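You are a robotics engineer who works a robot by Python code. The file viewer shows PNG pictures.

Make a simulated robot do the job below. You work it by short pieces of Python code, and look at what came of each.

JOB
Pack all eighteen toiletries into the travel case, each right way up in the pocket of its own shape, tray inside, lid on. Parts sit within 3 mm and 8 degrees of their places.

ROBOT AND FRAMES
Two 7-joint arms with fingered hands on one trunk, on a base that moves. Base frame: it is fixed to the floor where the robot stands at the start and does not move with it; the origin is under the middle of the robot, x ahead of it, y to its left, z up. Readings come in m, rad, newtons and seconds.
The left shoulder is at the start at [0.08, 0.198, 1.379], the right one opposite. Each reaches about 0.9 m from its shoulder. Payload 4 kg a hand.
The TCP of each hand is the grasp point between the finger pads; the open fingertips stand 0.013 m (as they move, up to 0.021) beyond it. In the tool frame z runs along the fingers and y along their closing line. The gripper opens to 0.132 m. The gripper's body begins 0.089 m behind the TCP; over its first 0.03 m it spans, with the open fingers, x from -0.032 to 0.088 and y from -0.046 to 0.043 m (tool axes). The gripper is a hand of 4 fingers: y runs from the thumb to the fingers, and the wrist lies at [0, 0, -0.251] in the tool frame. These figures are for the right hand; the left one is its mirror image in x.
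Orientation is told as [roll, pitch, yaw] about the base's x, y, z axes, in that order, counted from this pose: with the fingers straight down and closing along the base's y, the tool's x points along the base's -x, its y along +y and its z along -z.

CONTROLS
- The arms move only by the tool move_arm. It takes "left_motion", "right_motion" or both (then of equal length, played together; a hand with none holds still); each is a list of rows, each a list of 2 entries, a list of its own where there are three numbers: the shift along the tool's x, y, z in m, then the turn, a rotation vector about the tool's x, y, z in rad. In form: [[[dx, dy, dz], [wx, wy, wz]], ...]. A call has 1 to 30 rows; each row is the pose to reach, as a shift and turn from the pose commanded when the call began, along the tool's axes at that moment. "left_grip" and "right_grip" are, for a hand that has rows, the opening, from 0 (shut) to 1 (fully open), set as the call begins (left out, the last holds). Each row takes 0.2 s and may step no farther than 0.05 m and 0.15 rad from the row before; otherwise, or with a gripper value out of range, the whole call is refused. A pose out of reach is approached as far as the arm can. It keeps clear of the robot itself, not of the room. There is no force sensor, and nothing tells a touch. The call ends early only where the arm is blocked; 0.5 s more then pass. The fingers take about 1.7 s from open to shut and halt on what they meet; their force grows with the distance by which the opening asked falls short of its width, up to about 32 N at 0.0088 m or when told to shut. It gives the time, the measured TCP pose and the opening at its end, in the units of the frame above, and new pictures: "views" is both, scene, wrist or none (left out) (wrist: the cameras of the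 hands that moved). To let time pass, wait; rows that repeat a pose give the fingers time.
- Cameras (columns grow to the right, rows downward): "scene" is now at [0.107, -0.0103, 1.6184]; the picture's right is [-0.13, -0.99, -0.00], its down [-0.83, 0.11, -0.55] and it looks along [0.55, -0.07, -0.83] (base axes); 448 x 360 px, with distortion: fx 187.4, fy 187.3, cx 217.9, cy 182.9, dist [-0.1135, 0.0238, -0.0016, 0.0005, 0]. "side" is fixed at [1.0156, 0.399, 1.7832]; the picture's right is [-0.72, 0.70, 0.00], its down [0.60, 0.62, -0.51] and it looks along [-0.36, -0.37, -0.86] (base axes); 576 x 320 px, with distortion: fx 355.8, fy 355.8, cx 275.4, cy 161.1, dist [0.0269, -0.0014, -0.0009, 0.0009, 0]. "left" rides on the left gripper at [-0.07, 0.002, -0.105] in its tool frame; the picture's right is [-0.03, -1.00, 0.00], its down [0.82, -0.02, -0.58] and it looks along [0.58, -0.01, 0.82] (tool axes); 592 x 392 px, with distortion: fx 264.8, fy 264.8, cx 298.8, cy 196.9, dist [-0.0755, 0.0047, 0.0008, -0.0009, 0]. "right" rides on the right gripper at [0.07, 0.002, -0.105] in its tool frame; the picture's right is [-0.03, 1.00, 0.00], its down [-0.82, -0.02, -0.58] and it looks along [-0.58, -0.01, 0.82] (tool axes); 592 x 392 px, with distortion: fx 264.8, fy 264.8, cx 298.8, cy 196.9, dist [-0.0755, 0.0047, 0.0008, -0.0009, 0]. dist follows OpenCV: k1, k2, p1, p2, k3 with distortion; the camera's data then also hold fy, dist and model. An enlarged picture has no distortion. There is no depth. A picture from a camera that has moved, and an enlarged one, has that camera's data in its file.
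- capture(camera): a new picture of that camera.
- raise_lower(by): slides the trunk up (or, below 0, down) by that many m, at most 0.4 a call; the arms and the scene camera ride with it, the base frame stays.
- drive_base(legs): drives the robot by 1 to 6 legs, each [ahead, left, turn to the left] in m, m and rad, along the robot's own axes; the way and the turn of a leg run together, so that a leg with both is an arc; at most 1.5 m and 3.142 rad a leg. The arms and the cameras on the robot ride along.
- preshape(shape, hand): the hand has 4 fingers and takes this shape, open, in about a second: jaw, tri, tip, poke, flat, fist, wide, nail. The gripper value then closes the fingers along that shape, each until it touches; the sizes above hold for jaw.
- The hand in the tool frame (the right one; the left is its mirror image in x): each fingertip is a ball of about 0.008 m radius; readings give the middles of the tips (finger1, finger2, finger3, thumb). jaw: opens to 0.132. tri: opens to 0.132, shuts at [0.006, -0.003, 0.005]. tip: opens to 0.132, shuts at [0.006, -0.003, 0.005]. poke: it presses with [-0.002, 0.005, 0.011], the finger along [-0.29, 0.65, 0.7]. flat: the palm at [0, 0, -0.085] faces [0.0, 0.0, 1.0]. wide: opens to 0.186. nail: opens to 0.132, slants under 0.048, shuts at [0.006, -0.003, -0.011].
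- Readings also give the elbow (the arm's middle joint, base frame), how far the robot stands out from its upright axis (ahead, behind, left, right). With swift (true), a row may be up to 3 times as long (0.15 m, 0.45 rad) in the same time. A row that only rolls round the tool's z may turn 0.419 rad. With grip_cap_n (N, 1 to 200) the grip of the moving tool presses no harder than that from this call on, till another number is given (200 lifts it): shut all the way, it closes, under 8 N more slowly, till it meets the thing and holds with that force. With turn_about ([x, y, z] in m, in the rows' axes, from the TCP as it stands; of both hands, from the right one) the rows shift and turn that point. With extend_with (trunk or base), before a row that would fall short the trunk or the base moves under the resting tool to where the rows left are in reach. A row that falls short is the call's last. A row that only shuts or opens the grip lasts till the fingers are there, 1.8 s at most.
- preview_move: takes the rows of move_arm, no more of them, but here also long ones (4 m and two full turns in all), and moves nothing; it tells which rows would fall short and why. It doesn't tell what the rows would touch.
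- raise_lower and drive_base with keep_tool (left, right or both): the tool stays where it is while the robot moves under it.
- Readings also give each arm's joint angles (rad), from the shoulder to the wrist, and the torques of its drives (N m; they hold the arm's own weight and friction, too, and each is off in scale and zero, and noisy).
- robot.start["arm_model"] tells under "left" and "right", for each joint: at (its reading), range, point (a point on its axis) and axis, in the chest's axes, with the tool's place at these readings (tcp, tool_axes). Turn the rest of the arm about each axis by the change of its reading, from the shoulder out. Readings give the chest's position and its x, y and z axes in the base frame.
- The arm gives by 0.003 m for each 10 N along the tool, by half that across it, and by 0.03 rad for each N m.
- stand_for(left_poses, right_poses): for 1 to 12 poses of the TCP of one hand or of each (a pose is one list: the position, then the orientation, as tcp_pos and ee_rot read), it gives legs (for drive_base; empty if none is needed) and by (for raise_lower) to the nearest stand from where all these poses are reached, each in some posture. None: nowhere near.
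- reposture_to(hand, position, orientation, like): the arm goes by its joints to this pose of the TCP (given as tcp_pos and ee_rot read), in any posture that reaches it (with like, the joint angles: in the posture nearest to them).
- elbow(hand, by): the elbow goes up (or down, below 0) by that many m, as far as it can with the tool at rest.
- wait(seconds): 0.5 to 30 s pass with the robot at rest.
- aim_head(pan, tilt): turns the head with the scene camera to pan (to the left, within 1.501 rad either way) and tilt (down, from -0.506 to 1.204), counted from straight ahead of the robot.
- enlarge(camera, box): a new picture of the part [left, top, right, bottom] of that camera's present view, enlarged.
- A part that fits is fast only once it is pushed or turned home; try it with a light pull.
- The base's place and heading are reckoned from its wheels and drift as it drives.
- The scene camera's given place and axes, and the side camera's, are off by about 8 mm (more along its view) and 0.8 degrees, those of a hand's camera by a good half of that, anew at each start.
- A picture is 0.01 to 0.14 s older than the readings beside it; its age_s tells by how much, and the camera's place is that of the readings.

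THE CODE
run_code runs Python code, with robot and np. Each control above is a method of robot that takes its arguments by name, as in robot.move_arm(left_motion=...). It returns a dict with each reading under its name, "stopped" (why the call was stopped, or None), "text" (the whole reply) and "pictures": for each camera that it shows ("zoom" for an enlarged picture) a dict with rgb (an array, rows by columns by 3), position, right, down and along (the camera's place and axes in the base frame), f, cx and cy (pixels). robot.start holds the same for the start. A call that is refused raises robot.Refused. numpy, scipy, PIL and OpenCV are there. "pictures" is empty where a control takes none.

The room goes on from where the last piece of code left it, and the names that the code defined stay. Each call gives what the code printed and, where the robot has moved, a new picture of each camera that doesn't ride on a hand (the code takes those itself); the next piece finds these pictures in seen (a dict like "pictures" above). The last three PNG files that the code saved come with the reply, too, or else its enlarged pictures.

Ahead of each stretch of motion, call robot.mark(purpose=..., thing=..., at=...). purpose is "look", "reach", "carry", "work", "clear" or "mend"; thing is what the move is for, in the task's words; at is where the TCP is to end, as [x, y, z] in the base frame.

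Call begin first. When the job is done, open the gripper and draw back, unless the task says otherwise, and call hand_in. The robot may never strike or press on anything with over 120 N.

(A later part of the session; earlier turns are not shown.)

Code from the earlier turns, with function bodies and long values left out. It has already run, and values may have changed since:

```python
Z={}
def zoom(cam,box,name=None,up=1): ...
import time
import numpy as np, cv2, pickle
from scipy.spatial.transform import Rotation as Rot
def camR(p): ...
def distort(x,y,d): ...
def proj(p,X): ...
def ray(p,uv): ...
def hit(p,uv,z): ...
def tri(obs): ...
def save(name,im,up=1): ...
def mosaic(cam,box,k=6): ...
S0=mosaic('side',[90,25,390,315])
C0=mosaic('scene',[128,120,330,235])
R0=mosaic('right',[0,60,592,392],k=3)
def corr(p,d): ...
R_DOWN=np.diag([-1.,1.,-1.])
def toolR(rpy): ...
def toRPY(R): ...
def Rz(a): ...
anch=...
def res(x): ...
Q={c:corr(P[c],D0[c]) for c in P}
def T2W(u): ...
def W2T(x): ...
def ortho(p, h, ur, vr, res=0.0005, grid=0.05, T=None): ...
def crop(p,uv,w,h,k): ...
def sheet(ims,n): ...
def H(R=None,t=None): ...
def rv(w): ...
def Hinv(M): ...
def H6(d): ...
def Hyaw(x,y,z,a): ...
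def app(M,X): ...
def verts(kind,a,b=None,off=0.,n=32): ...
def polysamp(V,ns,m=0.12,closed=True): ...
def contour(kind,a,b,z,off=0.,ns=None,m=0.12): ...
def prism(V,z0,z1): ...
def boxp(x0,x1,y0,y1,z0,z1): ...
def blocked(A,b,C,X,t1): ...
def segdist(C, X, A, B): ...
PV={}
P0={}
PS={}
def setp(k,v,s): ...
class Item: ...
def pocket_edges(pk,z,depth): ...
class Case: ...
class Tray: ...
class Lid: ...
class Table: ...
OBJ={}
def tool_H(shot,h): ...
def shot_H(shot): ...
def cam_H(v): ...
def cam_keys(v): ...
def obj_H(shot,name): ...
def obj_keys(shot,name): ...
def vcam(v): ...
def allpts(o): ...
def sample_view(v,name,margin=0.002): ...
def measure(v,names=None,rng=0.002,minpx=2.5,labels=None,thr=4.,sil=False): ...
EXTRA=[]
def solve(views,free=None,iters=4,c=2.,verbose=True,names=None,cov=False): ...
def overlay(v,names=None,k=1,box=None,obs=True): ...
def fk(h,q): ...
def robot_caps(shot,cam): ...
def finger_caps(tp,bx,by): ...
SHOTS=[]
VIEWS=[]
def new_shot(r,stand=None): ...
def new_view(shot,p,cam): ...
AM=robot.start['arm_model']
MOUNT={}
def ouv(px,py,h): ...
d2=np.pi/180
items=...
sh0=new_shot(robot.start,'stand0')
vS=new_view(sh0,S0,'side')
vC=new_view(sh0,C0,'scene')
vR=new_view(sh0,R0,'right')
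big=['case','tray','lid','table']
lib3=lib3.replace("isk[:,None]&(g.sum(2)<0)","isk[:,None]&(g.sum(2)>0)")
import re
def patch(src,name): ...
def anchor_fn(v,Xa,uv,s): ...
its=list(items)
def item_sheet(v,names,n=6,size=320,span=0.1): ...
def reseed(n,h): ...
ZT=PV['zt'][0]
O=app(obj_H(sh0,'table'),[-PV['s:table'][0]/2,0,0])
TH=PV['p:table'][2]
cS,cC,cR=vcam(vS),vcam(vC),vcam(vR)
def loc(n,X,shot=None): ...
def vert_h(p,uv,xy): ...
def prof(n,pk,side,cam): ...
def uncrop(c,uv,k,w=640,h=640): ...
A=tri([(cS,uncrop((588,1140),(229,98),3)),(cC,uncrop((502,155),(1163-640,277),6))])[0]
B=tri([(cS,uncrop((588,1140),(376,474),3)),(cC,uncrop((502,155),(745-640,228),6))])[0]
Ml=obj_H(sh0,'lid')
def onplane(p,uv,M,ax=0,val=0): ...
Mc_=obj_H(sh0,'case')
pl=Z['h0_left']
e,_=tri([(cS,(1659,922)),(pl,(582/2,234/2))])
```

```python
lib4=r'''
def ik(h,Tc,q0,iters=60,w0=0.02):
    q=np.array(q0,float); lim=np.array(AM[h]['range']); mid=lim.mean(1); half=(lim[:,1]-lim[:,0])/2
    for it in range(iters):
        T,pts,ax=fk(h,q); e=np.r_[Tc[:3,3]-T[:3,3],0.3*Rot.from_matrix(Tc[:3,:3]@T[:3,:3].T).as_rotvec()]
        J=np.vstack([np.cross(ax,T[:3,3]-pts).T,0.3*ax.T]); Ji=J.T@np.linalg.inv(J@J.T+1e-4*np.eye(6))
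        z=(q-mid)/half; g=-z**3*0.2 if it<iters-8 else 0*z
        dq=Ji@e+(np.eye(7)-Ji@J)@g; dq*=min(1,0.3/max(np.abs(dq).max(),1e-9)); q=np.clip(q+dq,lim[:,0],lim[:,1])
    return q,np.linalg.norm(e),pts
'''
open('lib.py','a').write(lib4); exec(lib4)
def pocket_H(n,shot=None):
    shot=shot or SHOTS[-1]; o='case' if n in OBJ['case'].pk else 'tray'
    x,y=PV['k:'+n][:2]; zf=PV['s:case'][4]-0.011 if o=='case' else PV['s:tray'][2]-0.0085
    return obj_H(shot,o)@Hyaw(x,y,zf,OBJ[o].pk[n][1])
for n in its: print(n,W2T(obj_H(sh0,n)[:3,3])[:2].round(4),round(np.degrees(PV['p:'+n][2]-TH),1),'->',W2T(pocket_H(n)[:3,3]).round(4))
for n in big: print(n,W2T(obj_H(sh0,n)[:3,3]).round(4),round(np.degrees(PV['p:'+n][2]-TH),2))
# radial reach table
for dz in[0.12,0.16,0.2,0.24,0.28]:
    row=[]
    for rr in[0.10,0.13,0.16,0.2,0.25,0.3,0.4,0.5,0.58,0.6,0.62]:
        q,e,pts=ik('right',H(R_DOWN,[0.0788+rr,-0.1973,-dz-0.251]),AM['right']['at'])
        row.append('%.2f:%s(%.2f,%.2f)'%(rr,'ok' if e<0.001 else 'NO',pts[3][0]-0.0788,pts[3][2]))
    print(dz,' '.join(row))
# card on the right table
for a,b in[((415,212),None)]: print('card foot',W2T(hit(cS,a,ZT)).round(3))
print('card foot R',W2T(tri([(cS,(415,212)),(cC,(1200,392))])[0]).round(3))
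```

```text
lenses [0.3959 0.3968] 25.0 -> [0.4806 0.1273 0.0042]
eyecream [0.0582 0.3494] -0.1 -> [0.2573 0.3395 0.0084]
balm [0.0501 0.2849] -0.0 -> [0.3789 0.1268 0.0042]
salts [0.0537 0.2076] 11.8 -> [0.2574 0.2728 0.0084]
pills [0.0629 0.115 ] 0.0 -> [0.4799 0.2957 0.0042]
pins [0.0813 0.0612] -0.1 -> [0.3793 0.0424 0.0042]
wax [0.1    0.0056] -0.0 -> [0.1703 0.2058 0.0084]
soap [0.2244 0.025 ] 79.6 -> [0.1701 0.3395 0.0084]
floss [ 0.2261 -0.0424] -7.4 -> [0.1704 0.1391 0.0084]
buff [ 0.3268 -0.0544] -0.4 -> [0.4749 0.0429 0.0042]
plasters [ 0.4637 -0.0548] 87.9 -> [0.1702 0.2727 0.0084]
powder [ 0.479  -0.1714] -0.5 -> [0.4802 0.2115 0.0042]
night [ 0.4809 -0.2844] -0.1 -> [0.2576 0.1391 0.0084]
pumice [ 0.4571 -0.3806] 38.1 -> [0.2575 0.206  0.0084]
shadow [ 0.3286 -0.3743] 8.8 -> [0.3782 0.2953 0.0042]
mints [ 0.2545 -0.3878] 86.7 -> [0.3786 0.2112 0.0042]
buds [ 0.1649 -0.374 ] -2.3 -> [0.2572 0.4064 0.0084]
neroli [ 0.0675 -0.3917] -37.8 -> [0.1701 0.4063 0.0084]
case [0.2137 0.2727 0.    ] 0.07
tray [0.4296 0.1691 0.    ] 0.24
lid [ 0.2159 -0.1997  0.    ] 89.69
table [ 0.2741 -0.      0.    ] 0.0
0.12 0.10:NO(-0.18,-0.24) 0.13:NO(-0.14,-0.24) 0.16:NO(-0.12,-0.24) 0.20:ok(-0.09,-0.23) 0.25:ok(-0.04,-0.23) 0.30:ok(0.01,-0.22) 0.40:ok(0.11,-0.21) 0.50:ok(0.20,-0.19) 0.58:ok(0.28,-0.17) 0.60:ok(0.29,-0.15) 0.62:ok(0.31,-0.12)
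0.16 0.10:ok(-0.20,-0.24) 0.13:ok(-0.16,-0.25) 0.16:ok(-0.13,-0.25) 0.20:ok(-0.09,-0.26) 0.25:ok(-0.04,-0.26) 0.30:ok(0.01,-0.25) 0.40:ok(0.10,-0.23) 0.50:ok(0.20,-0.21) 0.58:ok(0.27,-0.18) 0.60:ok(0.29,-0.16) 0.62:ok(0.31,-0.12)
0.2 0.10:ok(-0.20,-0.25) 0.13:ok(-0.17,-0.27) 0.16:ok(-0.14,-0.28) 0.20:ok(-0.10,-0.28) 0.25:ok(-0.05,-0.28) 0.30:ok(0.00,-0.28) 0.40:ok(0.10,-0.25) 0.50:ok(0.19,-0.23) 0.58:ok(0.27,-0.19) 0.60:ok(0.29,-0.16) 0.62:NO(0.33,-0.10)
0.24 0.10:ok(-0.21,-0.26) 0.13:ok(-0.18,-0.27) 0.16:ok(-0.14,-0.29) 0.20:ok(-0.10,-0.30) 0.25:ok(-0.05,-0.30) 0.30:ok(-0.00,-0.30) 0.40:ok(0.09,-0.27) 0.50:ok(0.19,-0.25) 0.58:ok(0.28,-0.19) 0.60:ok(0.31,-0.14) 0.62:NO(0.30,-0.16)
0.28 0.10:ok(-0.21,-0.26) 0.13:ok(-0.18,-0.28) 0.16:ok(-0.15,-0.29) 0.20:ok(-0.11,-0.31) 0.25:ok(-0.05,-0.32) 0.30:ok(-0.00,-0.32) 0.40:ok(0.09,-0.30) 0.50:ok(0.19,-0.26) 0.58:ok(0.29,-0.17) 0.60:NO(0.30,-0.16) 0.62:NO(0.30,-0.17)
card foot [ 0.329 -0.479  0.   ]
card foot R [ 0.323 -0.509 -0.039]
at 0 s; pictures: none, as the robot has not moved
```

```python
lib5=r'''
def rows_from(T0,Ts):
    out=[]
    for T in Ts:
        D=Hinv(T0)@T; out.append([[float(x) for x in D[:3,3]],[float(x) for x in Rot.from_matrix(D[:3,:3]).as_rotvec()]])
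    return out
def down(pos,yaw): return H(Rz(yaw)@R_DOWN,pos)
def yaw_of(T): return np.arctan2(-T[0,1],T[1,1])
def wrap(a): return (a+np.pi)%(2*np.pi)-np.pi
'''
open('lib.py','a').write(lib5); exec(lib5)
psi=7*d2; cen=T2W([-0.149,0.1117,0]); Hb=Hyaw(cen[0],cen[1],0,TH+psi); print(cen,np.degrees(TH+psi))
def emu(u,v,h,yaw,sz):
    T=Hinv(Hb)@down(T2W([u,v,h]),TH+yaw*d2); T[2,3]+=1.379-sz; return T
def pv(hand,poses):
    T0=sh0['T'][hand]; r=robot.preview_move(**{hand+'_motion':rows_from(T0,poses)}); return r
r=pv('left',[emu(0.15,0.35,0.16,90,1.34),emu(0.058,0.349,0.11,170,1.34),emu(0.058,0.349,0.025,170,1.34),emu(0.05,0.285,0.10,170,1.34),emu(0.05,0.285,0.02,170,1.34),emu(0.063,0.115,0.11,170,1.34),emu(0.48,0.296,0.1,170,1.34),emu(0.48,0.296,0.025,170,1.34)])
print(r)
r=pv('right',[emu(0.1,0.0056,0.12,0,1.34),emu(0.1,0.0056,0.025,0,1.34),emu(0.08,0.061,0.025,0,1.34),emu(0.0675,-0.39,0.13,-38,1.34),emu(0.0675,-0.39,0.035,-38,1.34),emu(0.25,-0.1,0.13,20,1.34),emu(0.17,0.406,0.13,90,1.34),emu(0.17,0.406,0.04,90,1.34),emu(0.257,0.406,0.03,90,1.34)])
print(r)
```

```text
[0.35703237 0.08326835 0.82290182] -10.928200954307744
{'stopped': None, 'text': 'every row is in reach\nleft fingertips at the last pose, as now bent (base frame): [[0.607, 0.042, 0.882], [0.642, 0.031, 0.882], [0.685, 0.173, 0.882], [0.651, 0.183, 0.882]]', 'every row is in reach': '', 'left fingertips at the last pose, as now bent (base frame)': [[0.607, 0.042, 0.882], [0.642, 0.031, 0.882], [0.685, 0.173, 0.882], [0.651, 0.183, 0.882]], 'pictures': {}}
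{'stopped': None, 'text': "right hand would fall short: row 4, 5, 6, 7, 8, 9 (row 4: the arm would meet the robot's body; short by 0.325 m and 0.471 rad; the last pose is in reach with the trunk moved by -0.35 m; with extend_with the robot looks for a place from which the rows are in reach)\nright fingertips at the last pose, as now bent (base frame): [[0.362, 0.234, 0.888], [0.367, 0.27, 0.888], [0.514, 0.252, 0.888], [0.509, 0.216, 0.888]]", 'right hand would fall short': "row 4, 5, 6, 7, 8, 9 (row 4: the arm would meet the robot's body; short by 0.325 m and 0.471 rad; the last pose is in reach with the trunk moved by -0.35 m; with extend_with the robot looks for a place from which the rows are in reach)", 'right fingertips at the last pose, as now bent (base frame)': [[0.362, 0.234, 0.888], [0.367, 0.27, 0.888], [0.514, 0.252, 0.888], [0.509, 0.216, 0.888]], 'pictures': {}}
at 0 s; pictures: scene, side
```

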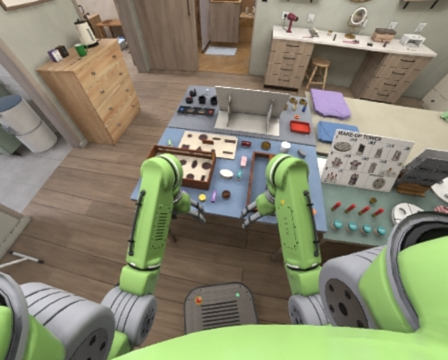

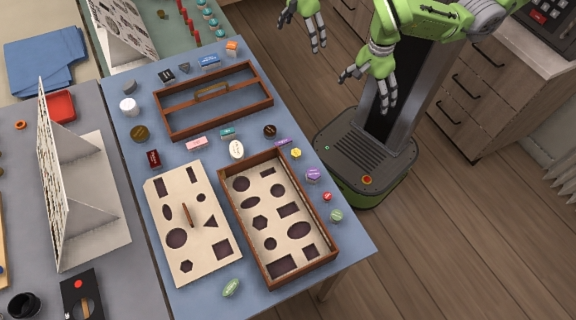

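```python
def pv2(poses,park):
    r=robot.preview_move(right_motion=rows_from(sh0['T']['right'],poses),left_motion=rows_from(sh0['T']['left'],[park]*len(poses))); return r['text'].split('\n')[0]
for sz in[1.33,1.28]:
    park=emu(0.10,0.62,0.17,180,sz)
    print(sz,pv2([emu(0.25,-0.2,0.13,0,sz),emu(0.0675,-0.39,0.13,-38,sz),emu(0.0675,-0.39,0.035,-38,sz),emu(0.25,-0.2,0.13,20,sz),emu(0.27,0.1,0.13,60,sz),emu(0.17,0.406,0.13,90,sz),emu(0.17,0.406,0.04,90,sz),emu(0.257,0.406,0.03,90,sz)],park))
    print(sz,pv2([emu(0.25,-0.2,0.13,0,sz),emu(0.457,-0.38,0.1,38,sz),emu(0.457,-0.38,0.02,38,sz),emu(0.48,-0.284,0.03,0,sz),emu(0.48,0.2115,0.09,90,sz),emu(0.48,0.2115,0.02,90,sz),emu(0.378,0.295,0.02,90,sz),emu(0.2137,0.2727,0.17,90,sz)],park))
    print(sz,pv2([emu(0.25,-0.1,0.13,0,sz),emu(0.1,0.0056,0.09,0,sz),emu(0.1,0.0056,0.02,0,sz),emu(0.081,0.061,0.02,0,sz),emu(0.081,0.061,0.12,0,sz),emu(0.17,0.139,0.13,0,sz),emu(0.17,0.139,0.03,0,sz),emu(0.17,0.34,0.13,0,sz)],park))
print(pv('left',[emu(0.15,0.35,0.16,90,1.28),emu(0.396,0.397,0.1,205,1.28),emu(0.396,0.397,0.02,205,1.28),emu(0.48,0.127,0.09,90,1.28),emu(0.48,0.127,0.02,90,1.28)])['text'])
```

```text
1.33 left hand would fall short: row 1, 2, 3, 4, 5, 6 (row 1: the arm would meet the robot's body; short by 0.253 m and 1.972 rad; another posture of the arm reaches the last pose; with extend_with the robot looks for a place from which the rows are in reach)
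1.33 left hand would fall short: row 1, 2, 3, 4, 5, 6, 7, 8 (row 1: the arm would meet the robot's body; short by 0.253 m and 1.972 rad; another posture of the arm reaches the last pose; with extend_with the robot looks for a place from which the rows are in reach)
1.33 left hand would fall short: row 1, 2, 3, 4, 5, 6, 7, 8 (row 1: the arm would meet the robot's body; short by 0.253 m and 1.972 rad; another posture of the arm reaches the last pose; with extend_with the robot looks for a place from which the rows are in reach)
1.28 left hand would fall short: row 1, 2, 3, 4, 5, 6, 7, 8 (row 1: joint 3, 6 at its end (1 is at the shoulder); short by 0.354 m and 2.723 rad; the last pose is in reach with the trunk moved by 0.05 m; with extend_with the robot looks for a place from which the rows are in reach)
1.28 left hand would fall short: row 1, 2, 3, 4, 5, 6, 7, 8 (row 1: joint 3, 6 at its end (1 is at the shoulder); short by 0.354 m and 2.723 rad; the last pose is in reach with the trunk moved by 0.05 m; with extend_with the robot looks for a place from which the rows are in reach)
1.28 left hand would fall short: row 1, 2, 3, 4, 5, 6, 7, 8 (row 1: joint 3, 6 at its end (1 is at the shoulder); short by 0.354 m and 2.723 rad; the last pose is in reach with the trunk moved by 0.05 m; with extend_with the robot looks for a place from which the rows are in reach)
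left hand would fall short: row 1, 2, 3, 4 (row 1: joint 3, 6 at its end (1 is at the shoulder); short by 0.111 m and 1.257 rad; another posture of the arm reaches the last pose; with extend_with the robot looks for a place from which the rows are in reach)
left fingertips at the last pose, as now bent (base frame): [[0.554, -0.034, 0.937], [0.55, -0.069, 0.937], [0.697, -0.087, 0.938], [0.701, -0.052, 0.938]]
at 0 s; pictures: scene, side
```

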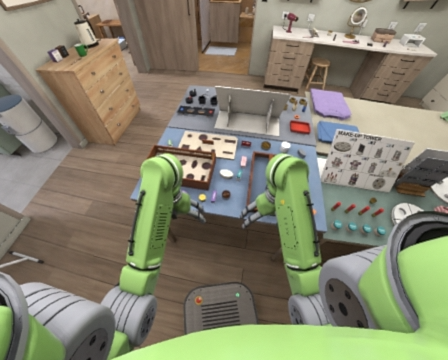

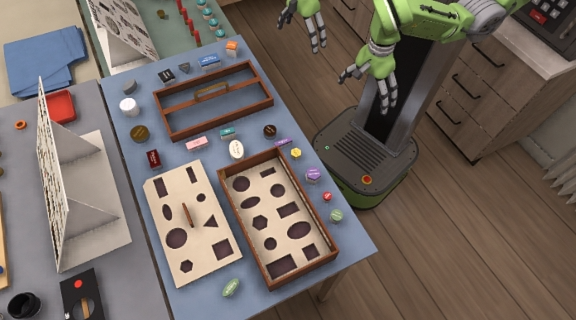

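```python
def pv2(poses,sz):
    park=[emu(0.30,0.40,0.13,90,sz)]+[emu(0.2,0.66,0.13,180,sz)]*(len(poses)-1)
    r=robot.preview_move(right_motion=rows_from(sh0['T']['right'],poses),left_motion=rows_from(sh0['T']['left'],park)); return r['text'].split('fingertips')[0]
for sz in[1.33,1.28]:
    print(sz,pv2([emu(0.25,-0.2,0.13,0,sz),emu(0.0675,-0.39,0.09,-38,sz),emu(0.0675,-0.39,0.035,-38,sz),emu(0.25,-0.2,0.13,20,sz),emu(0.27,0.1,0.13,60,sz),emu(0.17,0.406,0.13,90,sz),emu(0.17,0.406,0.04,90,sz),emu(0.257,0.406,0.03,90,sz)],sz))
    print(sz,pv2([emu(0.25,-0.2,0.13,0,sz),emu(0.457,-0.38,0.1,38,sz),emu(0.457,-0.38,0.02,38,sz),emu(0.48,-0.284,0.03,0,sz),emu(0.48,0.2115,0.09,90,sz),emu(0.48,0.2115,0.02,90,sz),emu(0.378,0.295,0.02,90,sz),emu(0.2137,0.2727,0.17,90,sz)],sz))
    print(sz,pv2([emu(0.25,-0.1,0.13,0,sz),emu(0.1,0.0056,0.09,0,sz),emu(0.1,0.0056,0.02,0,sz),emu(0.081,0.061,0.02,0,sz),emu(0.081,0.061,0.12,0,sz),emu(0.17,0.139,0.13,0,sz),emu(0.17,0.139,0.03,0,sz),emu(0.17,0.34,0.13,0,sz)],sz))
    print(pv('left',[emu(0.3,0.35,0.13,90,sz),emu(0.396,0.397,0.1,205,sz),emu(0.396,0.397,0.02,205,sz),emu(0.48,0.127,0.09,90,sz),emu(0.48,0.127,0.02,90,sz)])['text'].split('fingertips')[0])
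```

```text
1.33 right hand would fall short: row 1, 2, 3, 4, 5 (row 1: the arm would meet the robot's body; short by 0.136 m and 0.105 rad; the last pose is in reach with the trunk moved by -0.3 m; with extend_with the robot looks for a place from which the rows are in reach)
left 
1.33 right hand would fall short: row 1, 2, 3, 4, 5 (row 1: the arm would meet the robot's body; short by 0.136 m and 0.105 rad; no clear posture reaches the last pose from here; it does with the base -0.141 m ahead and 0.141 to the left; it does with the tool turned by [0.419, 0.314, 0.0] rad about the base axes; with extend_with the robot looks for a place from which the rows are in reach)
left 
1.33 right hand would fall short: row 1, 2 (row 1: the arm would meet the robot's body; short by 0.037 m and 0.052 rad; no clear posture reaches the last pose from here; it does with the base 0.0 m ahead and -0.1 to the left and the trunk moved by -0.15; with extend_with the robot looks for a place from which the rows are in reach)
left 
left hand would fall short: row 2, 3, 4 (row 2: joint 3, 7 at its end (1 is at the shoulder); short by 0.054 m and 2.112 rad; another posture of the arm reaches the last pose; with extend_with the robot looks for a place from which the rows are in reach)
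left 
1.28 right hand would fall short: row 1, 2, 3, 4, 5 (row 1: the arm would meet the robot's body; short by 0.136 m and 0.105 rad; the last pose is in reach with the trunk moved by -0.25 m; with extend_with the robot looks for a place from which the rows are in reach)
left 
1.28 right hand would fall short: row 1, 2, 3, 4, 5 (row 1: the arm would meet the robot's body; short by 0.136 m and 0.105 rad; no clear posture reaches the last pose from here; it does with the base -0.141 m ahead and 0.141 to the left; with extend_with the robot looks for a place from which the rows are in reach)
left 
1.28 right hand would fall short: row 1, 2, 5, 6 (row 1: joint 3, 6 at its end (1 is at the shoulder); short by 0.055 m and 0.087 rad; no clear posture reaches the last pose from here; it does with the base -0.1 m ahead and 0.0 to the left and the trunk moved by -0.15; with extend_with the robot looks for a place from which the rows are in reach)
left 
left hand would fall short: row 2, 3, 4 (row 2: joint 3, 7 at its end (1 is at the shoulder); short by 0.058 m and 2.286 rad; another posture of the arm reaches the last pose; with extend_with the robot looks for a place from which the rows are in reach)
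left
at 0 s; pictures: scene, side
```

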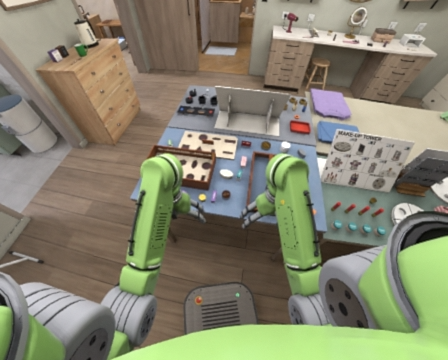

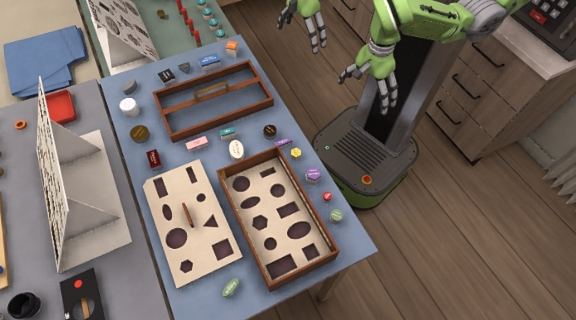

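```python
def pol(r,az,dz,yaw=None,h='right'):
    s=-1 if h=='right' else 1
    return down([0.0805+r*np.cos(az*d2),s*0.198+r*np.sin(az*d2),1.379-dz-0.251],(az if yaw is None else yaw)*d2)
t0=time.time()
for dz in[0.10,0.15,0.20,0.25,0.30]:
    out=[]
    for rr in[0.2,0.26,0.32,0.38,0.44]:
        poses=[pol(max(rr,0.3),2,dz),pol(rr,2,dz)]+[pol(rr,-a,dz) for a in range(10,91,10)]
        t=robot.preview_move(right_motion=rows_from(sh0['T']['right'],poses))['text']
        m=re.search(r'row ([\d, ]+) \(row \d+: (.{12})',t)
        out.append('%.2f:%s'%(rr,'ok' if not m else str([(int(x)-2)*10 for x in m.group(1).split(',')][0])+' '+m.group(2)))
    print(dz,' | '.join(out))
print(time.time()-t0)
```

```text
0.1 0.20:0 joint 2, 6 a | 0.26:10 the arm woul | 0.32:10 the arm woul | 0.38:ok | 0.44:ok
0.15 0.20:10 the arm woul | 0.26:10 the arm woul | 0.32:ok | 0.38:ok | 0.44:ok
0.2 0.20:10 the arm woul | 0.26:10 the arm woul | 0.32:ok | 0.38:ok | 0.44:ok
0.25 0.20:10 the arm woul | 0.26:10 the arm woul | 0.32:ok | 0.38:ok | 0.44:ok
0.3 0.20:10 the arm woul | 0.26:ok | 0.32:ok | 0.38:ok | 0.44:ok
6.973934650421143
at 0 s; pictures: scene, side
```

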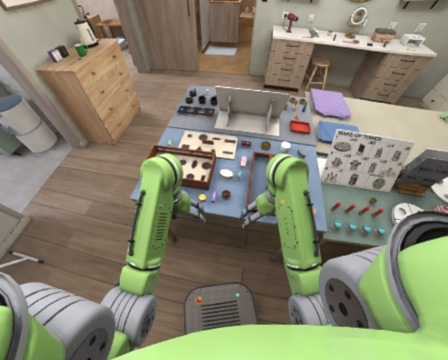

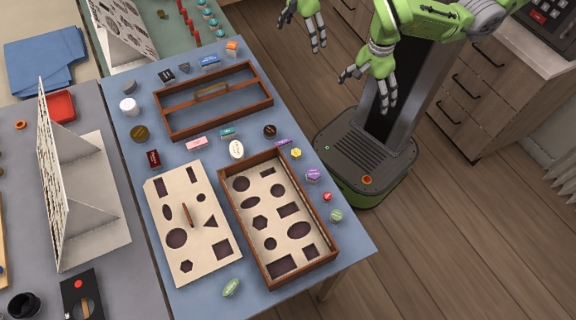

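```python
def pv2(poses,sz):
    park=[emu(0.30,0.36,0.13,90,sz),emu(0.30,0.5,0.13,150,sz)]+[emu(0.18,0.66,0.13,200,sz)]*(len(poses)-2)
    r=robot.preview_move(right_motion=rows_from(sh0['T']['right'],poses),left_motion=rows_from(sh0['T']['left'],park)); return r['text'].split('fingertips')[0][:260]
for sz in[1.36,1.28]:
    e=lambda *a:emu(*a,sz)
    print(sz,pv2([e(0.35,-0.03,0.13,0),e(0.28,-0.3,0.13,0),e(0.0675,-0.39,0.09,-38),e(0.0675,-0.39,0.035,-38),e(0.165,-0.374,0.02,-90),e(0.28,-0.3,0.12,-20),e(0.35,-0.03,0.13,20),e(0.27,0.2,0.13,60),e(0.17,0.406,0.13,90),e(0.17,0.406,0.04,90),e(0.257,0.406,0.03,90)],sz))
    print(sz,pv2([e(0.35,-0.03,0.13,0),e(0.457,-0.38,0.1,38),e(0.457,-0.38,0.02,38),e(0.48,-0.284,0.03,0),e(0.48,0.2115,0.09,90),e(0.48,0.2115,0.02,90),e(0.378,0.295,0.02,90),e(0.2137,0.2727,0.17,90)],sz))
    print(sz,pv2([e(0.226,-0.03,0.13,0),e(0.226,-0.042,0.03,0),e(0.1,0.0056,0.09,0),e(0.1,0.0056,0.02,0),e(0.081,0.061,0.02,0),e(0.081,0.061,0.12,0),e(0.17,0.139,0.13,0),e(0.17,0.139,0.03,0),e(0.17,0.34,0.13,0)],sz))
    print(pv('left',[e(0.3,0.35,0.13,90),e(0.396,0.397,0.1,150),e(0.396,0.397,0.02,205),e(0.48,0.127,0.09,90),e(0.48,0.127,0.02,90)])['text'].split('fingertips')[0])
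```

```text
1.36 left hand would fall short: row 3, 4, 5, 6, 7, 8, 9, 10, 11 (row 3: joint 3, 7 at its end (1 is at the shoulder); short by 0.102 m and 2.758 rad; another posture of the arm reaches the last pose; with extend_with the robot looks for a place from which the rows
1.36 left hand would fall short: row 3, 4, 5, 6, 7, 8 (row 3: joint 3, 7 at its end (1 is at the shoulder); short by 0.102 m and 2.758 rad; another posture of the arm reaches the last pose; with extend_with the robot looks for a place from which the rows are in rea
1.36 left hand would fall short: row 3, 4, 5, 6, 7, 8, 9 (row 3: joint 3, 7 at its end (1 is at the shoulder); short by 0.102 m and 2.758 rad; another posture of the arm reaches the last pose; with extend_with the robot looks for a place from which the rows are in 
left hand would fall short: row 3, 4, 5 (row 3: joint 4, 7 at its end (1 is at the shoulder); short by 0.028 m and 1.955 rad; the last pose is in reach with the trunk moved by -0.05 m; with extend_with the robot looks for a place from which the rows are in reach)
left 
1.28 left hand would fall short: row 3, 4, 5, 6, 7, 8, 9, 10, 11 (row 3: joint 3, 7 at its end (1 is at the shoulder); short by 0.112 m and 3.019 rad; another posture of the arm reaches the last pose; with extend_with the robot looks for a place from which the rows
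1.28 left hand would fall short: row 3, 4, 5, 6, 7, 8 (row 3: joint 3, 7 at its end (1 is at the shoulder); short by 0.112 m and 3.019 rad; another posture of the arm reaches the last pose; with extend_with the robot looks for a place from which the rows are in rea
1.28 left hand would fall short: row 3, 4, 5, 6, 7, 8, 9 (row 3: joint 3, 7 at its end (1 is at the shoulder); short by 0.112 m and 3.019 rad; another posture of the arm reaches the last pose; with extend_with the robot looks for a place from which the rows are in 
left hand would fall short: row 3, 4 (row 3: joint 4, 7 at its end (1 is at the shoulder); short by 0.03 m and 2.059 rad; another posture of the arm reaches the last pose; with extend_with the robot looks for a place from which the rows are in reach)
left
at 0 s; pictures: scene, side
```

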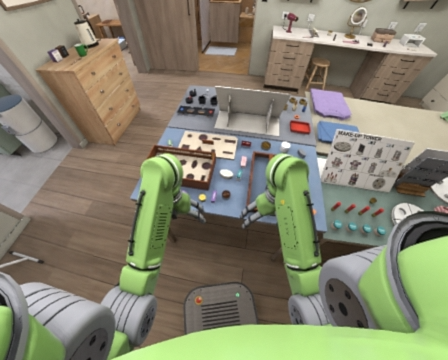

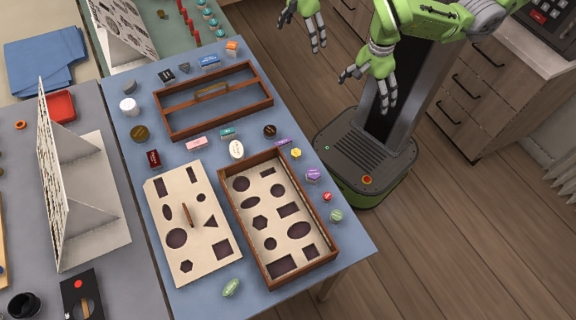

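```python
lib6=r'''
def rows_from(T0,Ts):
    out=[]; prev=np.zeros(3)
    for T in Ts:
        D=Hinv(T0)@T; w=Rot.from_matrix(D[:3,:3]).as_rotvec(); a=np.linalg.norm(w)
        if a>1e-9:
            w2=w*(a-2*np.pi)/a
            if np.linalg.norm(w2-prev)<np.linalg.norm(w-prev): w=w2
        prev=w; out.append([[float(x) for x in D[:3,3]],[float(x) for x in w]])
    return out
'''
open('lib.py','a').write(lib6); exec(lib6)
for sz in[1.36,1.28]:
    e=lambda *a:emu(*a,sz)
    print(sz,pv2([e(0.35,-0.03,0.13,0),e(0.28,-0.3,0.13,0),e(0.0675,-0.39,0.09,-38),e(0.0675,-0.39,0.035,-38),e(0.165,-0.374,0.02,-90),e(0.28,-0.3,0.12,-20),e(0.35,-0.03,0.13,20),e(0.27,0.2,0.13,60),e(0.17,0.406,0.13,90),e(0.17,0.406,0.04,90),e(0.257,0.406,0.03,90)],sz))
    print(sz,pv2([e(0.35,-0.03,0.13,0),e(0.457,-0.38,0.1,38),e(0.457,-0.38,0.02,38),e(0.48,-0.284,0.03,0),e(0.48,0.2115,0.09,90),e(0.48,0.2115,0.02,90),e(0.378,0.295,0.02,90),e(0.2137,0.2727,0.17,90)],sz))
    print(sz,pv2([e(0.226,-0.03,0.13,0),e(0.226,-0.042,0.03,0),e(0.1,0.0056,0.09,0),e(0.1,0.0056,0.02,0),e(0.081,0.061,0.02,0),e(0.081,0.061,0.12,0),e(0.17,0.139,0.13,0),e(0.17,0.139,0.03,0),e(0.17,0.34,0.13,0)],sz))
    print(pv('left',[e(0.3,0.35,0.13,90),e(0.396,0.397,0.1,150),e(0.396,0.397,0.02,205),e(0.48,0.127,0.09,90),e(0.48,0.127,0.02,90)])['text'].split('fingertips')[0])
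```

```text
1.36 every row is in reach
left 
1.36 right hand would fall short: row 6 (row 6: the arm is stretched; short by 0.015 m and 0.0 rad; no clear posture reaches the last pose from here; it does with the base -0.071 m ahead and 0.071 to the left; it does with the tool turned by [0.419, 0.314, 0.0] rad
1.36 every row is in reach
left 
left hand would fall short: row 5 (row 5: the arm is stretched; short by 0.028 m and 0.0 rad; the last pose is in reach with the trunk moved by -0.05 m; with extend_with the robot looks for a place from which the rows are in reach)
left 
1.28 every row is in reach
left 
1.28 every row is in reach
left 
1.28 right hand would fall short: row 1, 3, 6, 7 (row 1: joint 3, 6 at its end (1 is at the shoulder); short by 0.015 m and 0.087 rad; no clear posture reaches the last pose from here; it does with the base -0.1 m ahead and 0.0 to the left and the trunk moved by -0
every row is in reach
left
at 0 s; pictures: scene, side
```

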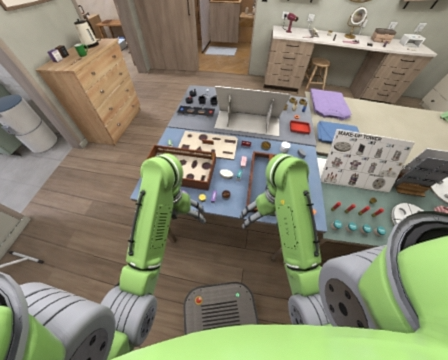

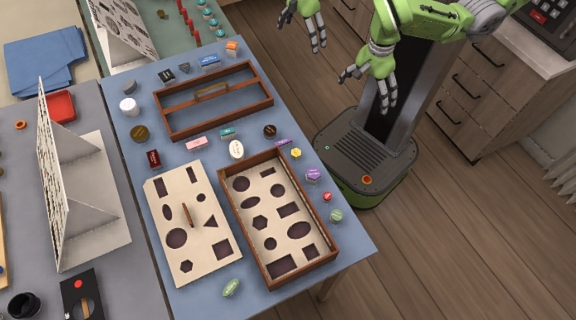

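```python
endR=app(Hb,robot.start['right_tcp_pos'])
robot.mark(purpose='reach',thing='the toiletries and the travel case',at=[float(x) for x in endR])
r=robot.drive_base(legs=[[0,0,float(TH+psi)],[0.3347,0.1495,0]])
print(r['text']); LAST=r
```

```text
t: 3.7
left_tcp_pos: [0.7444, 0.1043, 1.0357]
left_ee_rot: [-0.001, 0.004, -0.189]
left_width: 0.1321
left_shape: jaw
left_fingertips: [[-0.0176, 0.0739, 0.0056], [0.0184, 0.0734, 0.0049], [0.0179, -0.0742, 0.0056], [-0.0182, -0.074, 0.0054]]
left_joint angles: [-0.335, -0.815, 1.653, 1.216, 1.869, 2.836, -2.508]
left_joint torques: [0.06, 2.47, 10.78, 4.75, 0.0, 0.11, 0.0]
left_elbow: [0.4941, 0.2476, 1.1788]
right_tcp_pos: [0.6557, -0.1659, 1.0357]
right_ee_rot: [0.0, 0.003, -0.187]
right_width: 0.1319
right_shape: jaw
right_fingertips: [[0.0182, 0.074, 0.0053], [-0.0177, 0.0745, 0.0046], [-0.0182, -0.0738, 0.005], [0.0177, -0.0742, 0.0051]]
right_joint angles: [-0.038, -1.077, 1.646, 1.487, 1.859, 2.848, 0.326]
right_joint torques: [-1.32, 0.03, 10.58, 5.82, -0.14, -0.13, -0.14]
right_elbow: [0.369, -0.1213, 1.1778]
trunk travel left (down, up): [-0.788, 0.052]
robot x, y, heading: [0.3552, 0.0814, -0.194]
stands out: [0.473, 0.275, 0.309, 0.275]
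chest position: [0.3589, 0.0821, 1.3778]
chest axes: [[0.9823, -0.1874, -0.0021], [0.1874, 0.9823, -0.0003], [0.0021, -0.0001, 1.0]]
head pan, tilt: [-0.133, 0.986]
at 4 s; pictures: scene, side
```

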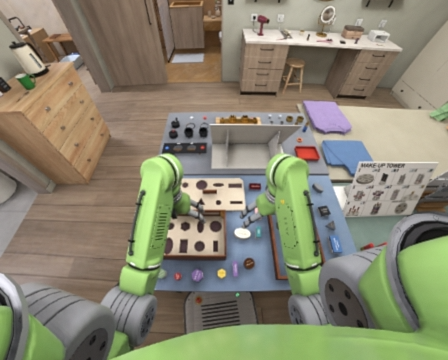

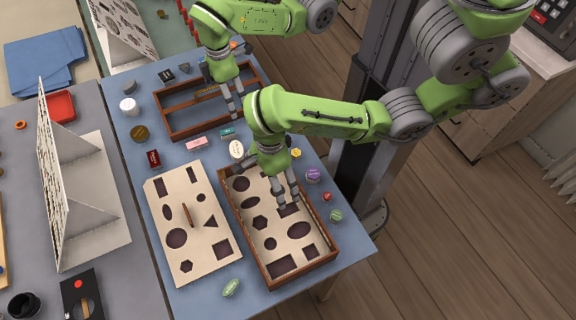

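```python
lib7=r'''
def snap(cam,box=None,k=None,shot=None):
    shot=shot or SHOTS[-1]
    if cam in('left','right'): box=box or [40,0,552,380]; k=k or 2.2
    elif cam=='side': box=box or [110,40,350,310]; k=k or 5
    else: box=box or [140,160,350,300]; k=k or 5
    p=mosaic(cam,box,k); p['valid2']=cv2.erode(p['valid'].astype(np.uint8),np.ones((21,21),np.uint8))>0; p['valid']=True
    return new_view(shot,p,cam)
def camtool(v):
    D=Hinv(v['shot']['T'][v['cam']]@MOUNT[v['cam']])@v['H0']; return np.r_[D[:3,3],Rot.from_matrix(D[:3,:3]).as_rotvec()]
'''
open('lib.py','a').write(lib7); exec(lib7)
sh1=new_shot(LAST)
t0=time.time()
v1=[snap('left',[0,0,592,392]),snap('right',[0,0,592,392]),snap('scene'),snap('side')]
print(time.time()-t0)
for v in v1[:2]: print((camtool(v)*1000).round(1))
PS['stand0'][:]=[0.01,0.01,0.01]
save('a',overlay(v1[0])); save('b',overlay(v1[1])); save('c',overlay(v1[2]))
```

```text
32.024972438812256
[ 1.1 -0.6  2.2  0.7 -1.7 -1.1]
[-0.5 -0.   1.2 -1.9 -3.5 -1.8]
at 4 s; pictures: a.png, b.png, c.png
```

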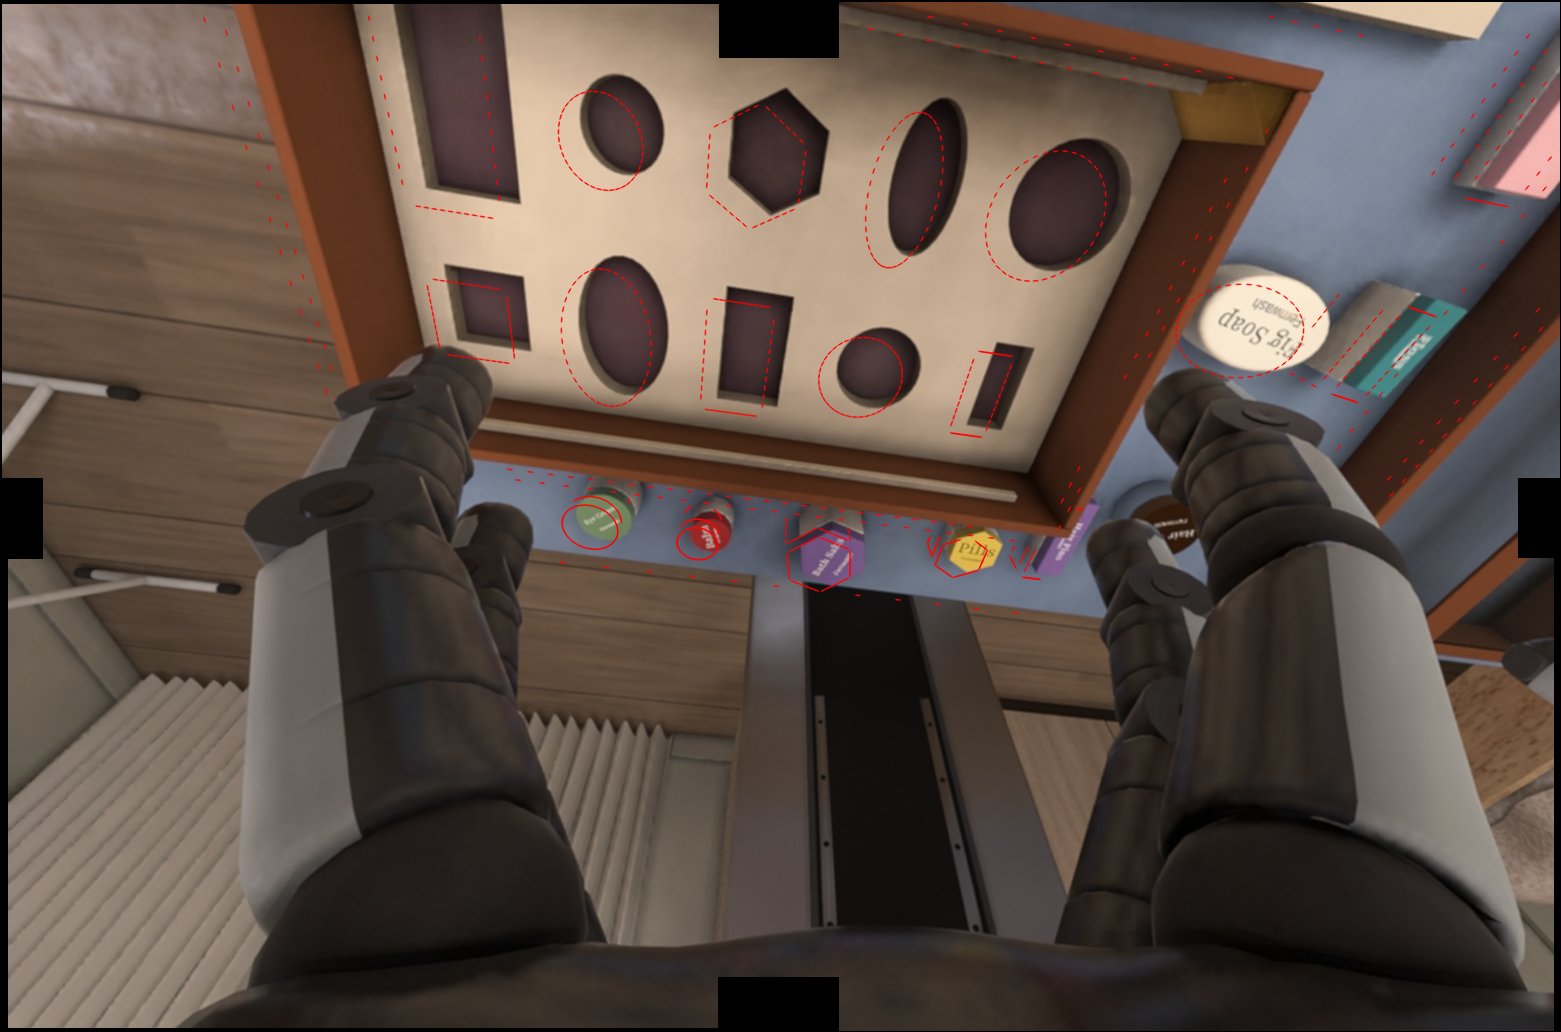

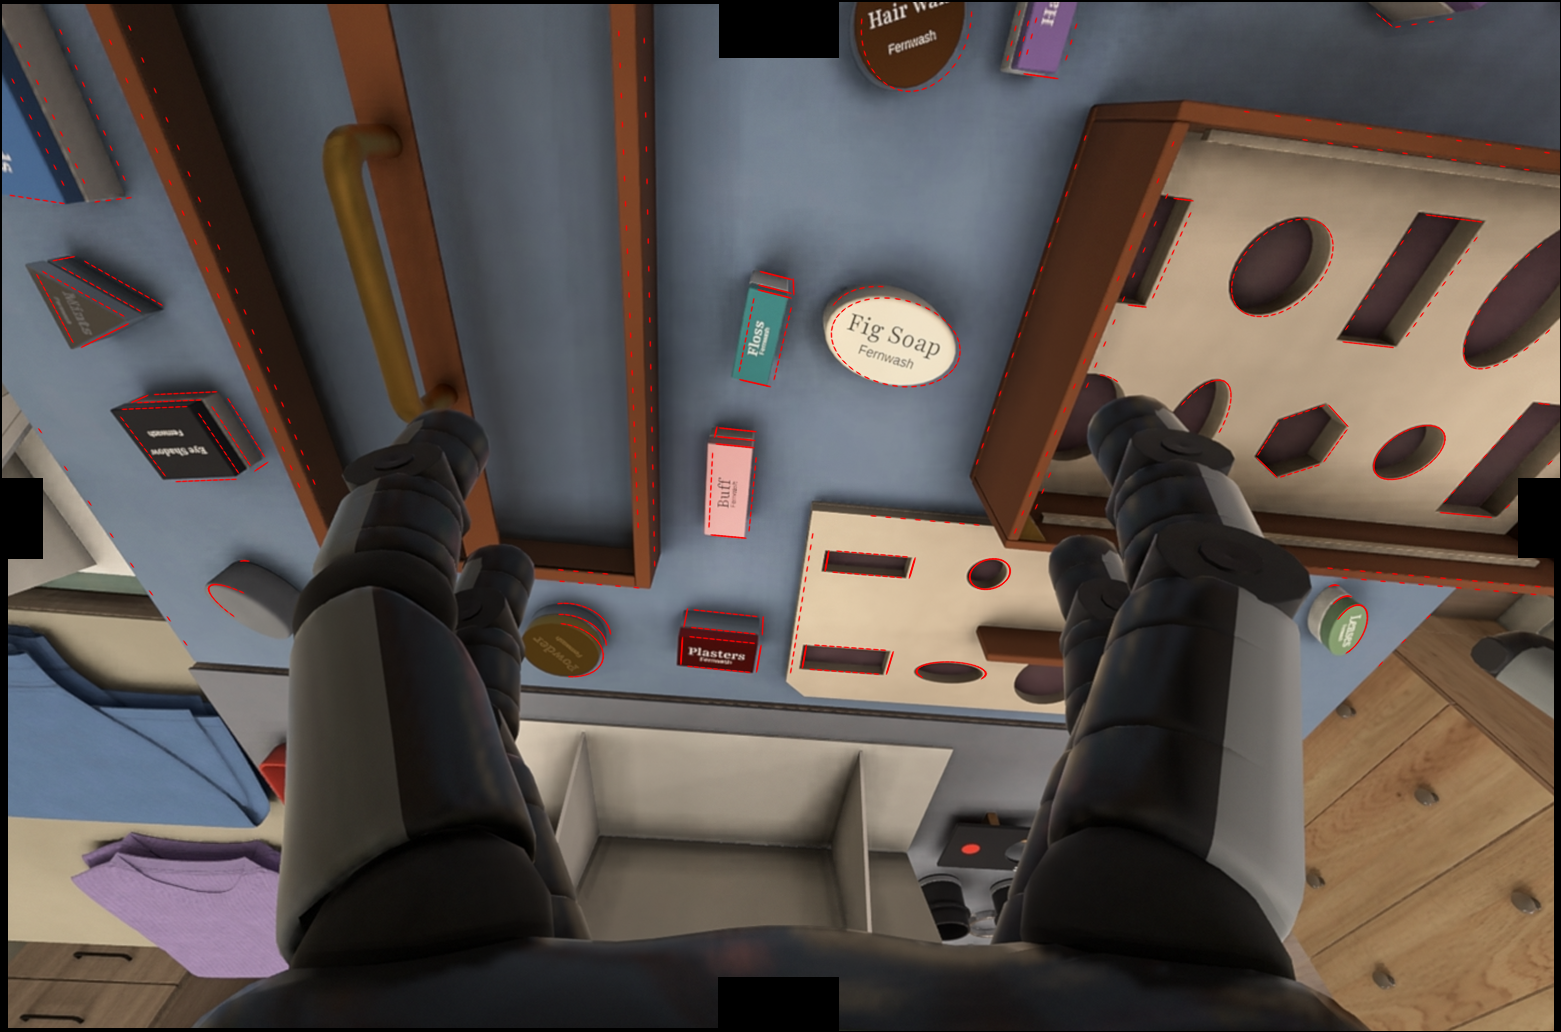

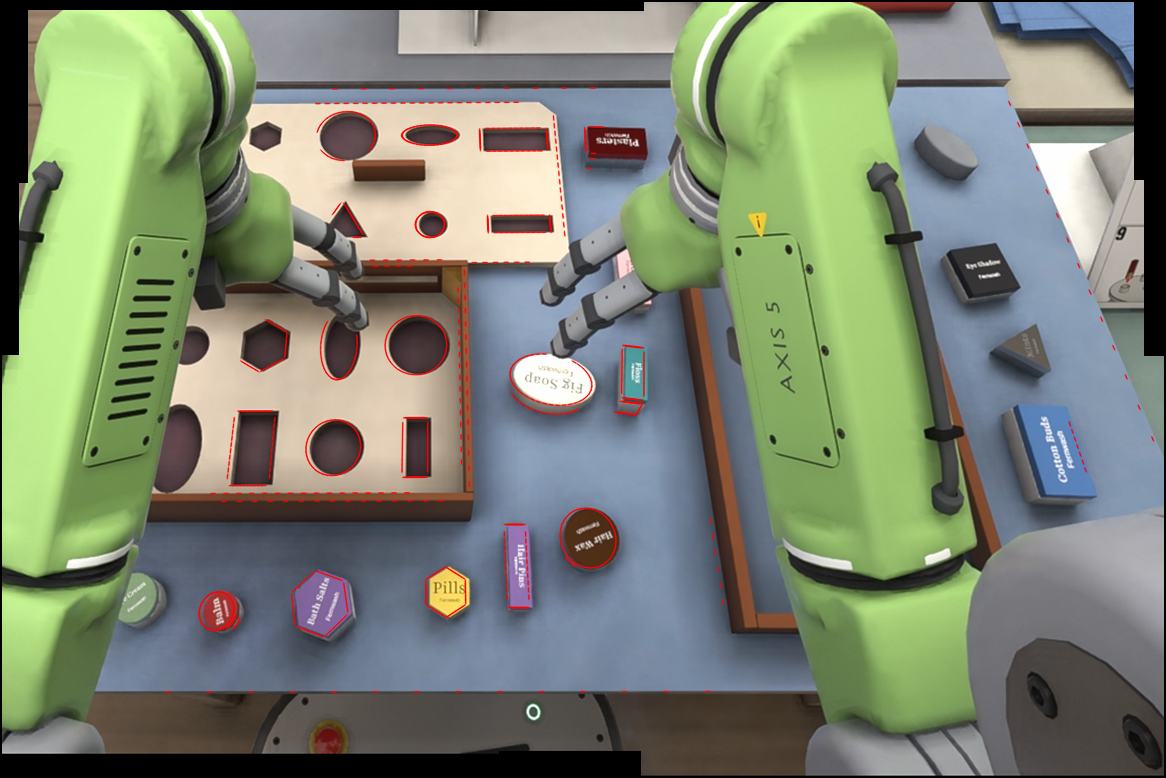

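```python
lib8=r'''
def register(v,rngs=(0.006,0.003,0.0015),names=None,verbose=False):
    k=v['nz'] if v['cam']=='scene' else v['shot']['nz'][v['cam']]
    s=PS[k].copy(); PS[k][:]=[0.01]*3+[0.02]*3
    names=names or [n for n in v['shot']['state'] if v['shot']['state'][n][0]!='hand']
    for rng in rngs:
        nm=names if rng<0.004 else [n for n in names if n in('case','tray','lid','table')]
        measure(v,nm,rng=rng,labels=['k:','top'] if rng>0.002 else None,sil=rng>0.002)
        solve([v],free=lambda q:q==k,names=nm,verbose=verbose,iters=3,c=2 if rng<0.004 else 5)
    PS[k][:]=s
    return PV[k]
def tip_anchor(v,i,uv,s):
    h=v['cam']; tp=np.array(v['shot']['r'][h+'_fingertips'][i]); uv=np.array(uv,float); p=v['p']
    def f():
        q=app(Hinv(MOUNT[h]@H6(PV['m:'+h])),tp); return (q[:2]/q[2]*p['f']+[p['cx'],p['cy']]-uv)/(s*p['f']/q[2])
    return (['m:'+h],f)
'''
open('lib.py','a').write(lib8); exec(lib8)
EXTRA.clear()
for c,Xa,uv in anch:
    if c=='R': continue
    v=dict(S=vS,C=vC)[c]; EXTRA.append((cam_keys(v)+['stand0'],anchor_fn(v,Xa,np.array(uv),0.003)))
for i,uv in enumerate([(452,385),(497,536),(1122,552),(1188,408)]): EXTRA.append(tip_anchor(v1[0],i,uv,0.002))
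for i,uv in enumerate([(1130,436),(1085,570),(500,576),(447,447)]): EXTRA.append(tip_anchor(v1[1],i,uv,0.002))
ex=list(EXTRA); EXTRA.clear()
print((register(v1[0],(0.012,0.008,0.005,0.003,0.0015),verbose=True)*1000).round(1))
for v in v1[1:3]: print((register(v,verbose=True)*1000).round(1))
EXTRA+=ex
measure(v1[3],rng=0.001)
solve(VIEWS,iters=6)
for v in VIEWS: measure(v,rng=0.001)
sd=solve(VIEWS,cov=True)
for k in['zt','stand0','m:side','m:scene','m:right','m:left','s:case','s:tray','s:lid','n:l0','n:r0','n:l1','n:r1','p:case']:
    if k in sd: print(k,(PV[k]*1000).round(1),(sd[k]*1000).round(1))
print([e[1]().round(1) for e in EXTRA])
for n in its: print(n,(PV['s:'+n]*1000).round(1),(PV['k:'+n]*1000).round(1))
save('a',overlay(v1[0],box=[200,0,1560,650])); save('b',overlay(v1[1],box=[0,0,1560,750])); save('c',v1[3]['p']['rgb'])
```

```text
solve n=436 params=6 med 2.829 mm p90 6.071 step 0.00690
solve n=525 params=6 med 0.464 mm p90 4.079 step 0.00989
solve n=523 params=6 med 0.237 mm p90 0.656 step 0.00267
solve n=667 params=6 med 0.173 mm p90 0.364 step 0.00003
solve n=897 params=6 med 0.185 mm p90 0.444 step 0.00006
[  5.6   7.4  -0.9 -10.1   0.   -4.8]
solve n=591 params=6 med 0.218 mm p90 0.494 step 0.00017
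solve n=780 params=6 med 0.163 mm p90 0.386 step 0.00003
solve n=1163 params=6 med 0.177 mm p90 0.486 step 0.00002
[-1.   3.1  1.   1.6  0.   1.2]
solve n=583 params=6 med 0.246 mm p90 0.735 step 0.00109
solve n=742 params=6 med 0.164 mm p90 0.357 step 0.00009
solve n=920 params=6 med 0.173 mm p90 0.429 step 0.00001
[-3.2 -0.3 -0.7 -0.3  0.2 -0.9]
solve n=8613 params=283 med 0.093 mm p90 0.310 step 0.00046
solve n=8626 params=283 med 0.092 mm p90 0.304 step 0.00118
zt [820.8] [1.1]
stand0 [-1.5 -1.4  0.2] [1.1 1.4 1.6]
m:side [ 1.9 -4.7  9.5 -4.  -3.4 -1.9] [1.8 0.8 2.3 0.3 1.6 2.6]
m:scene [-9.  -1.4 -2.9 12.7 -5.9  0.1] [1.3 1.1 1.8 1.5 2.2 2.9]
m:right [-1.7 -2.8 -7.2  4.9 -3.7 -4.9] [0.8 0.8 0.9 1.2 2.  2.7]
m:left [-3.1  3.   3.3  0.8 -7.4 -6. ] [0.8 0.8 0.9 1.6 2.3 2.8]
s:case [195.5 351.2  75.3   5.9  19.4] [0.5 0.9 0.2 0.  0.1]
s:tray [181.7 337.6  12.7] [0.5 0.9 0.1]
s:lid [203.3 358.9  37.3   9.8] [0.5 0.9 0.1 0.1]
n:r0 [ 0.2 -0.  -0.4  0.1  0.3 -0.4] [0.5 0.5 0.4 1.1 1.2 1.3]
n:l1 [ 0.1 -0.1  0.  -0.3 -0.1 -0. ] [0.5 0.5 0.5 1.5 1.5 1.5]
n:r1 [-0.1  0.   0.3  0.  -0.1  0.3] [0.5 0.5 0.4 1.1 1.2 1.3]
p:case [ 752.3  121.  -315.3] [0.9 0.8 3.1]
[array([-0.2, -0.3]), array([ 0.5, -0.1]), array([-0.2, -0.3]), array([ 0. , -0.6]), array([-0.1, -0. ]), array([0.3, 0.4]), array([-0.1,  0.7]), array([-0.1, -0. ]), array([-0.1,  0.4]), array([-0.4,  0.4]), array([-0.2, -0. ]), array([-0. , -0.4]), array([-0.2, -0.1]), array([-0.2, -0.1]), array([ 0.2, -0.5]), array([-0.2,  0.1]), array([-0. ,  0.4])]
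lenses [53.3 22.7 21.4  0.1] [ 50.9 -42.1  55.   24.3]
eyecream [33.6 34.  31.5  0.3] [43.7 66.9 35.4 35.5]
balm [25.6 26.  25.6  0.2] [-50.9 -42.1  27.1  27. ]
salts [39.8 40.  37.5  0.5] [43.7  0.  41.3 41.5]
pills [30.4 30.  23.6  0.4] [ 50.9 126.6  31.7  31.5]
pins [58.2 16.7 23.3  0.3] [ -50.8 -126.5   59.2   18.3]
wax [42.9 43.  27.   0.2] [-43.6 -66.8  44.3  44.5]
soap [68.6 42.7 26.2 -0.2] [-43.5  66.9  71.2  45.4]
floss [45.9 18.9 37.4  0.3] [ -43.6 -133.6   47.5   20.5]
buff [65.6 25.6 21.4 -0. ] [  44.9 -126.5   67.2   27.3]
plasters [57.9 32.4 27.5  0.4] [-43.5   0.1  59.4  33.5]
powder [57.8 57.  21.4  0.2] [50.9 42.2 59.1 58.5]
night [52.4 52.  38.8  0.4] [  43.6 -133.7   53.3   53.5]
pumice [59.7 29.9 27.2  0.4] [ 43.7 -66.9  61.3  31.4]
shadow [46.6 45.4 21.   0. ] [-50.8 126.6  47.3  47.4]
mints [42.9 43.  21.8  0.3] [-50.8  42.3  45.6  45. ]
buds [71.4 39.7 29.3 -0.1] [ 43.7 133.7  73.5  41.5]
neroli [35.5 35.5 43.3 -0. ] [-43.5 133.8  37.5  37.6]
at 4 s; pictures: a.png, b.png, c.png
```

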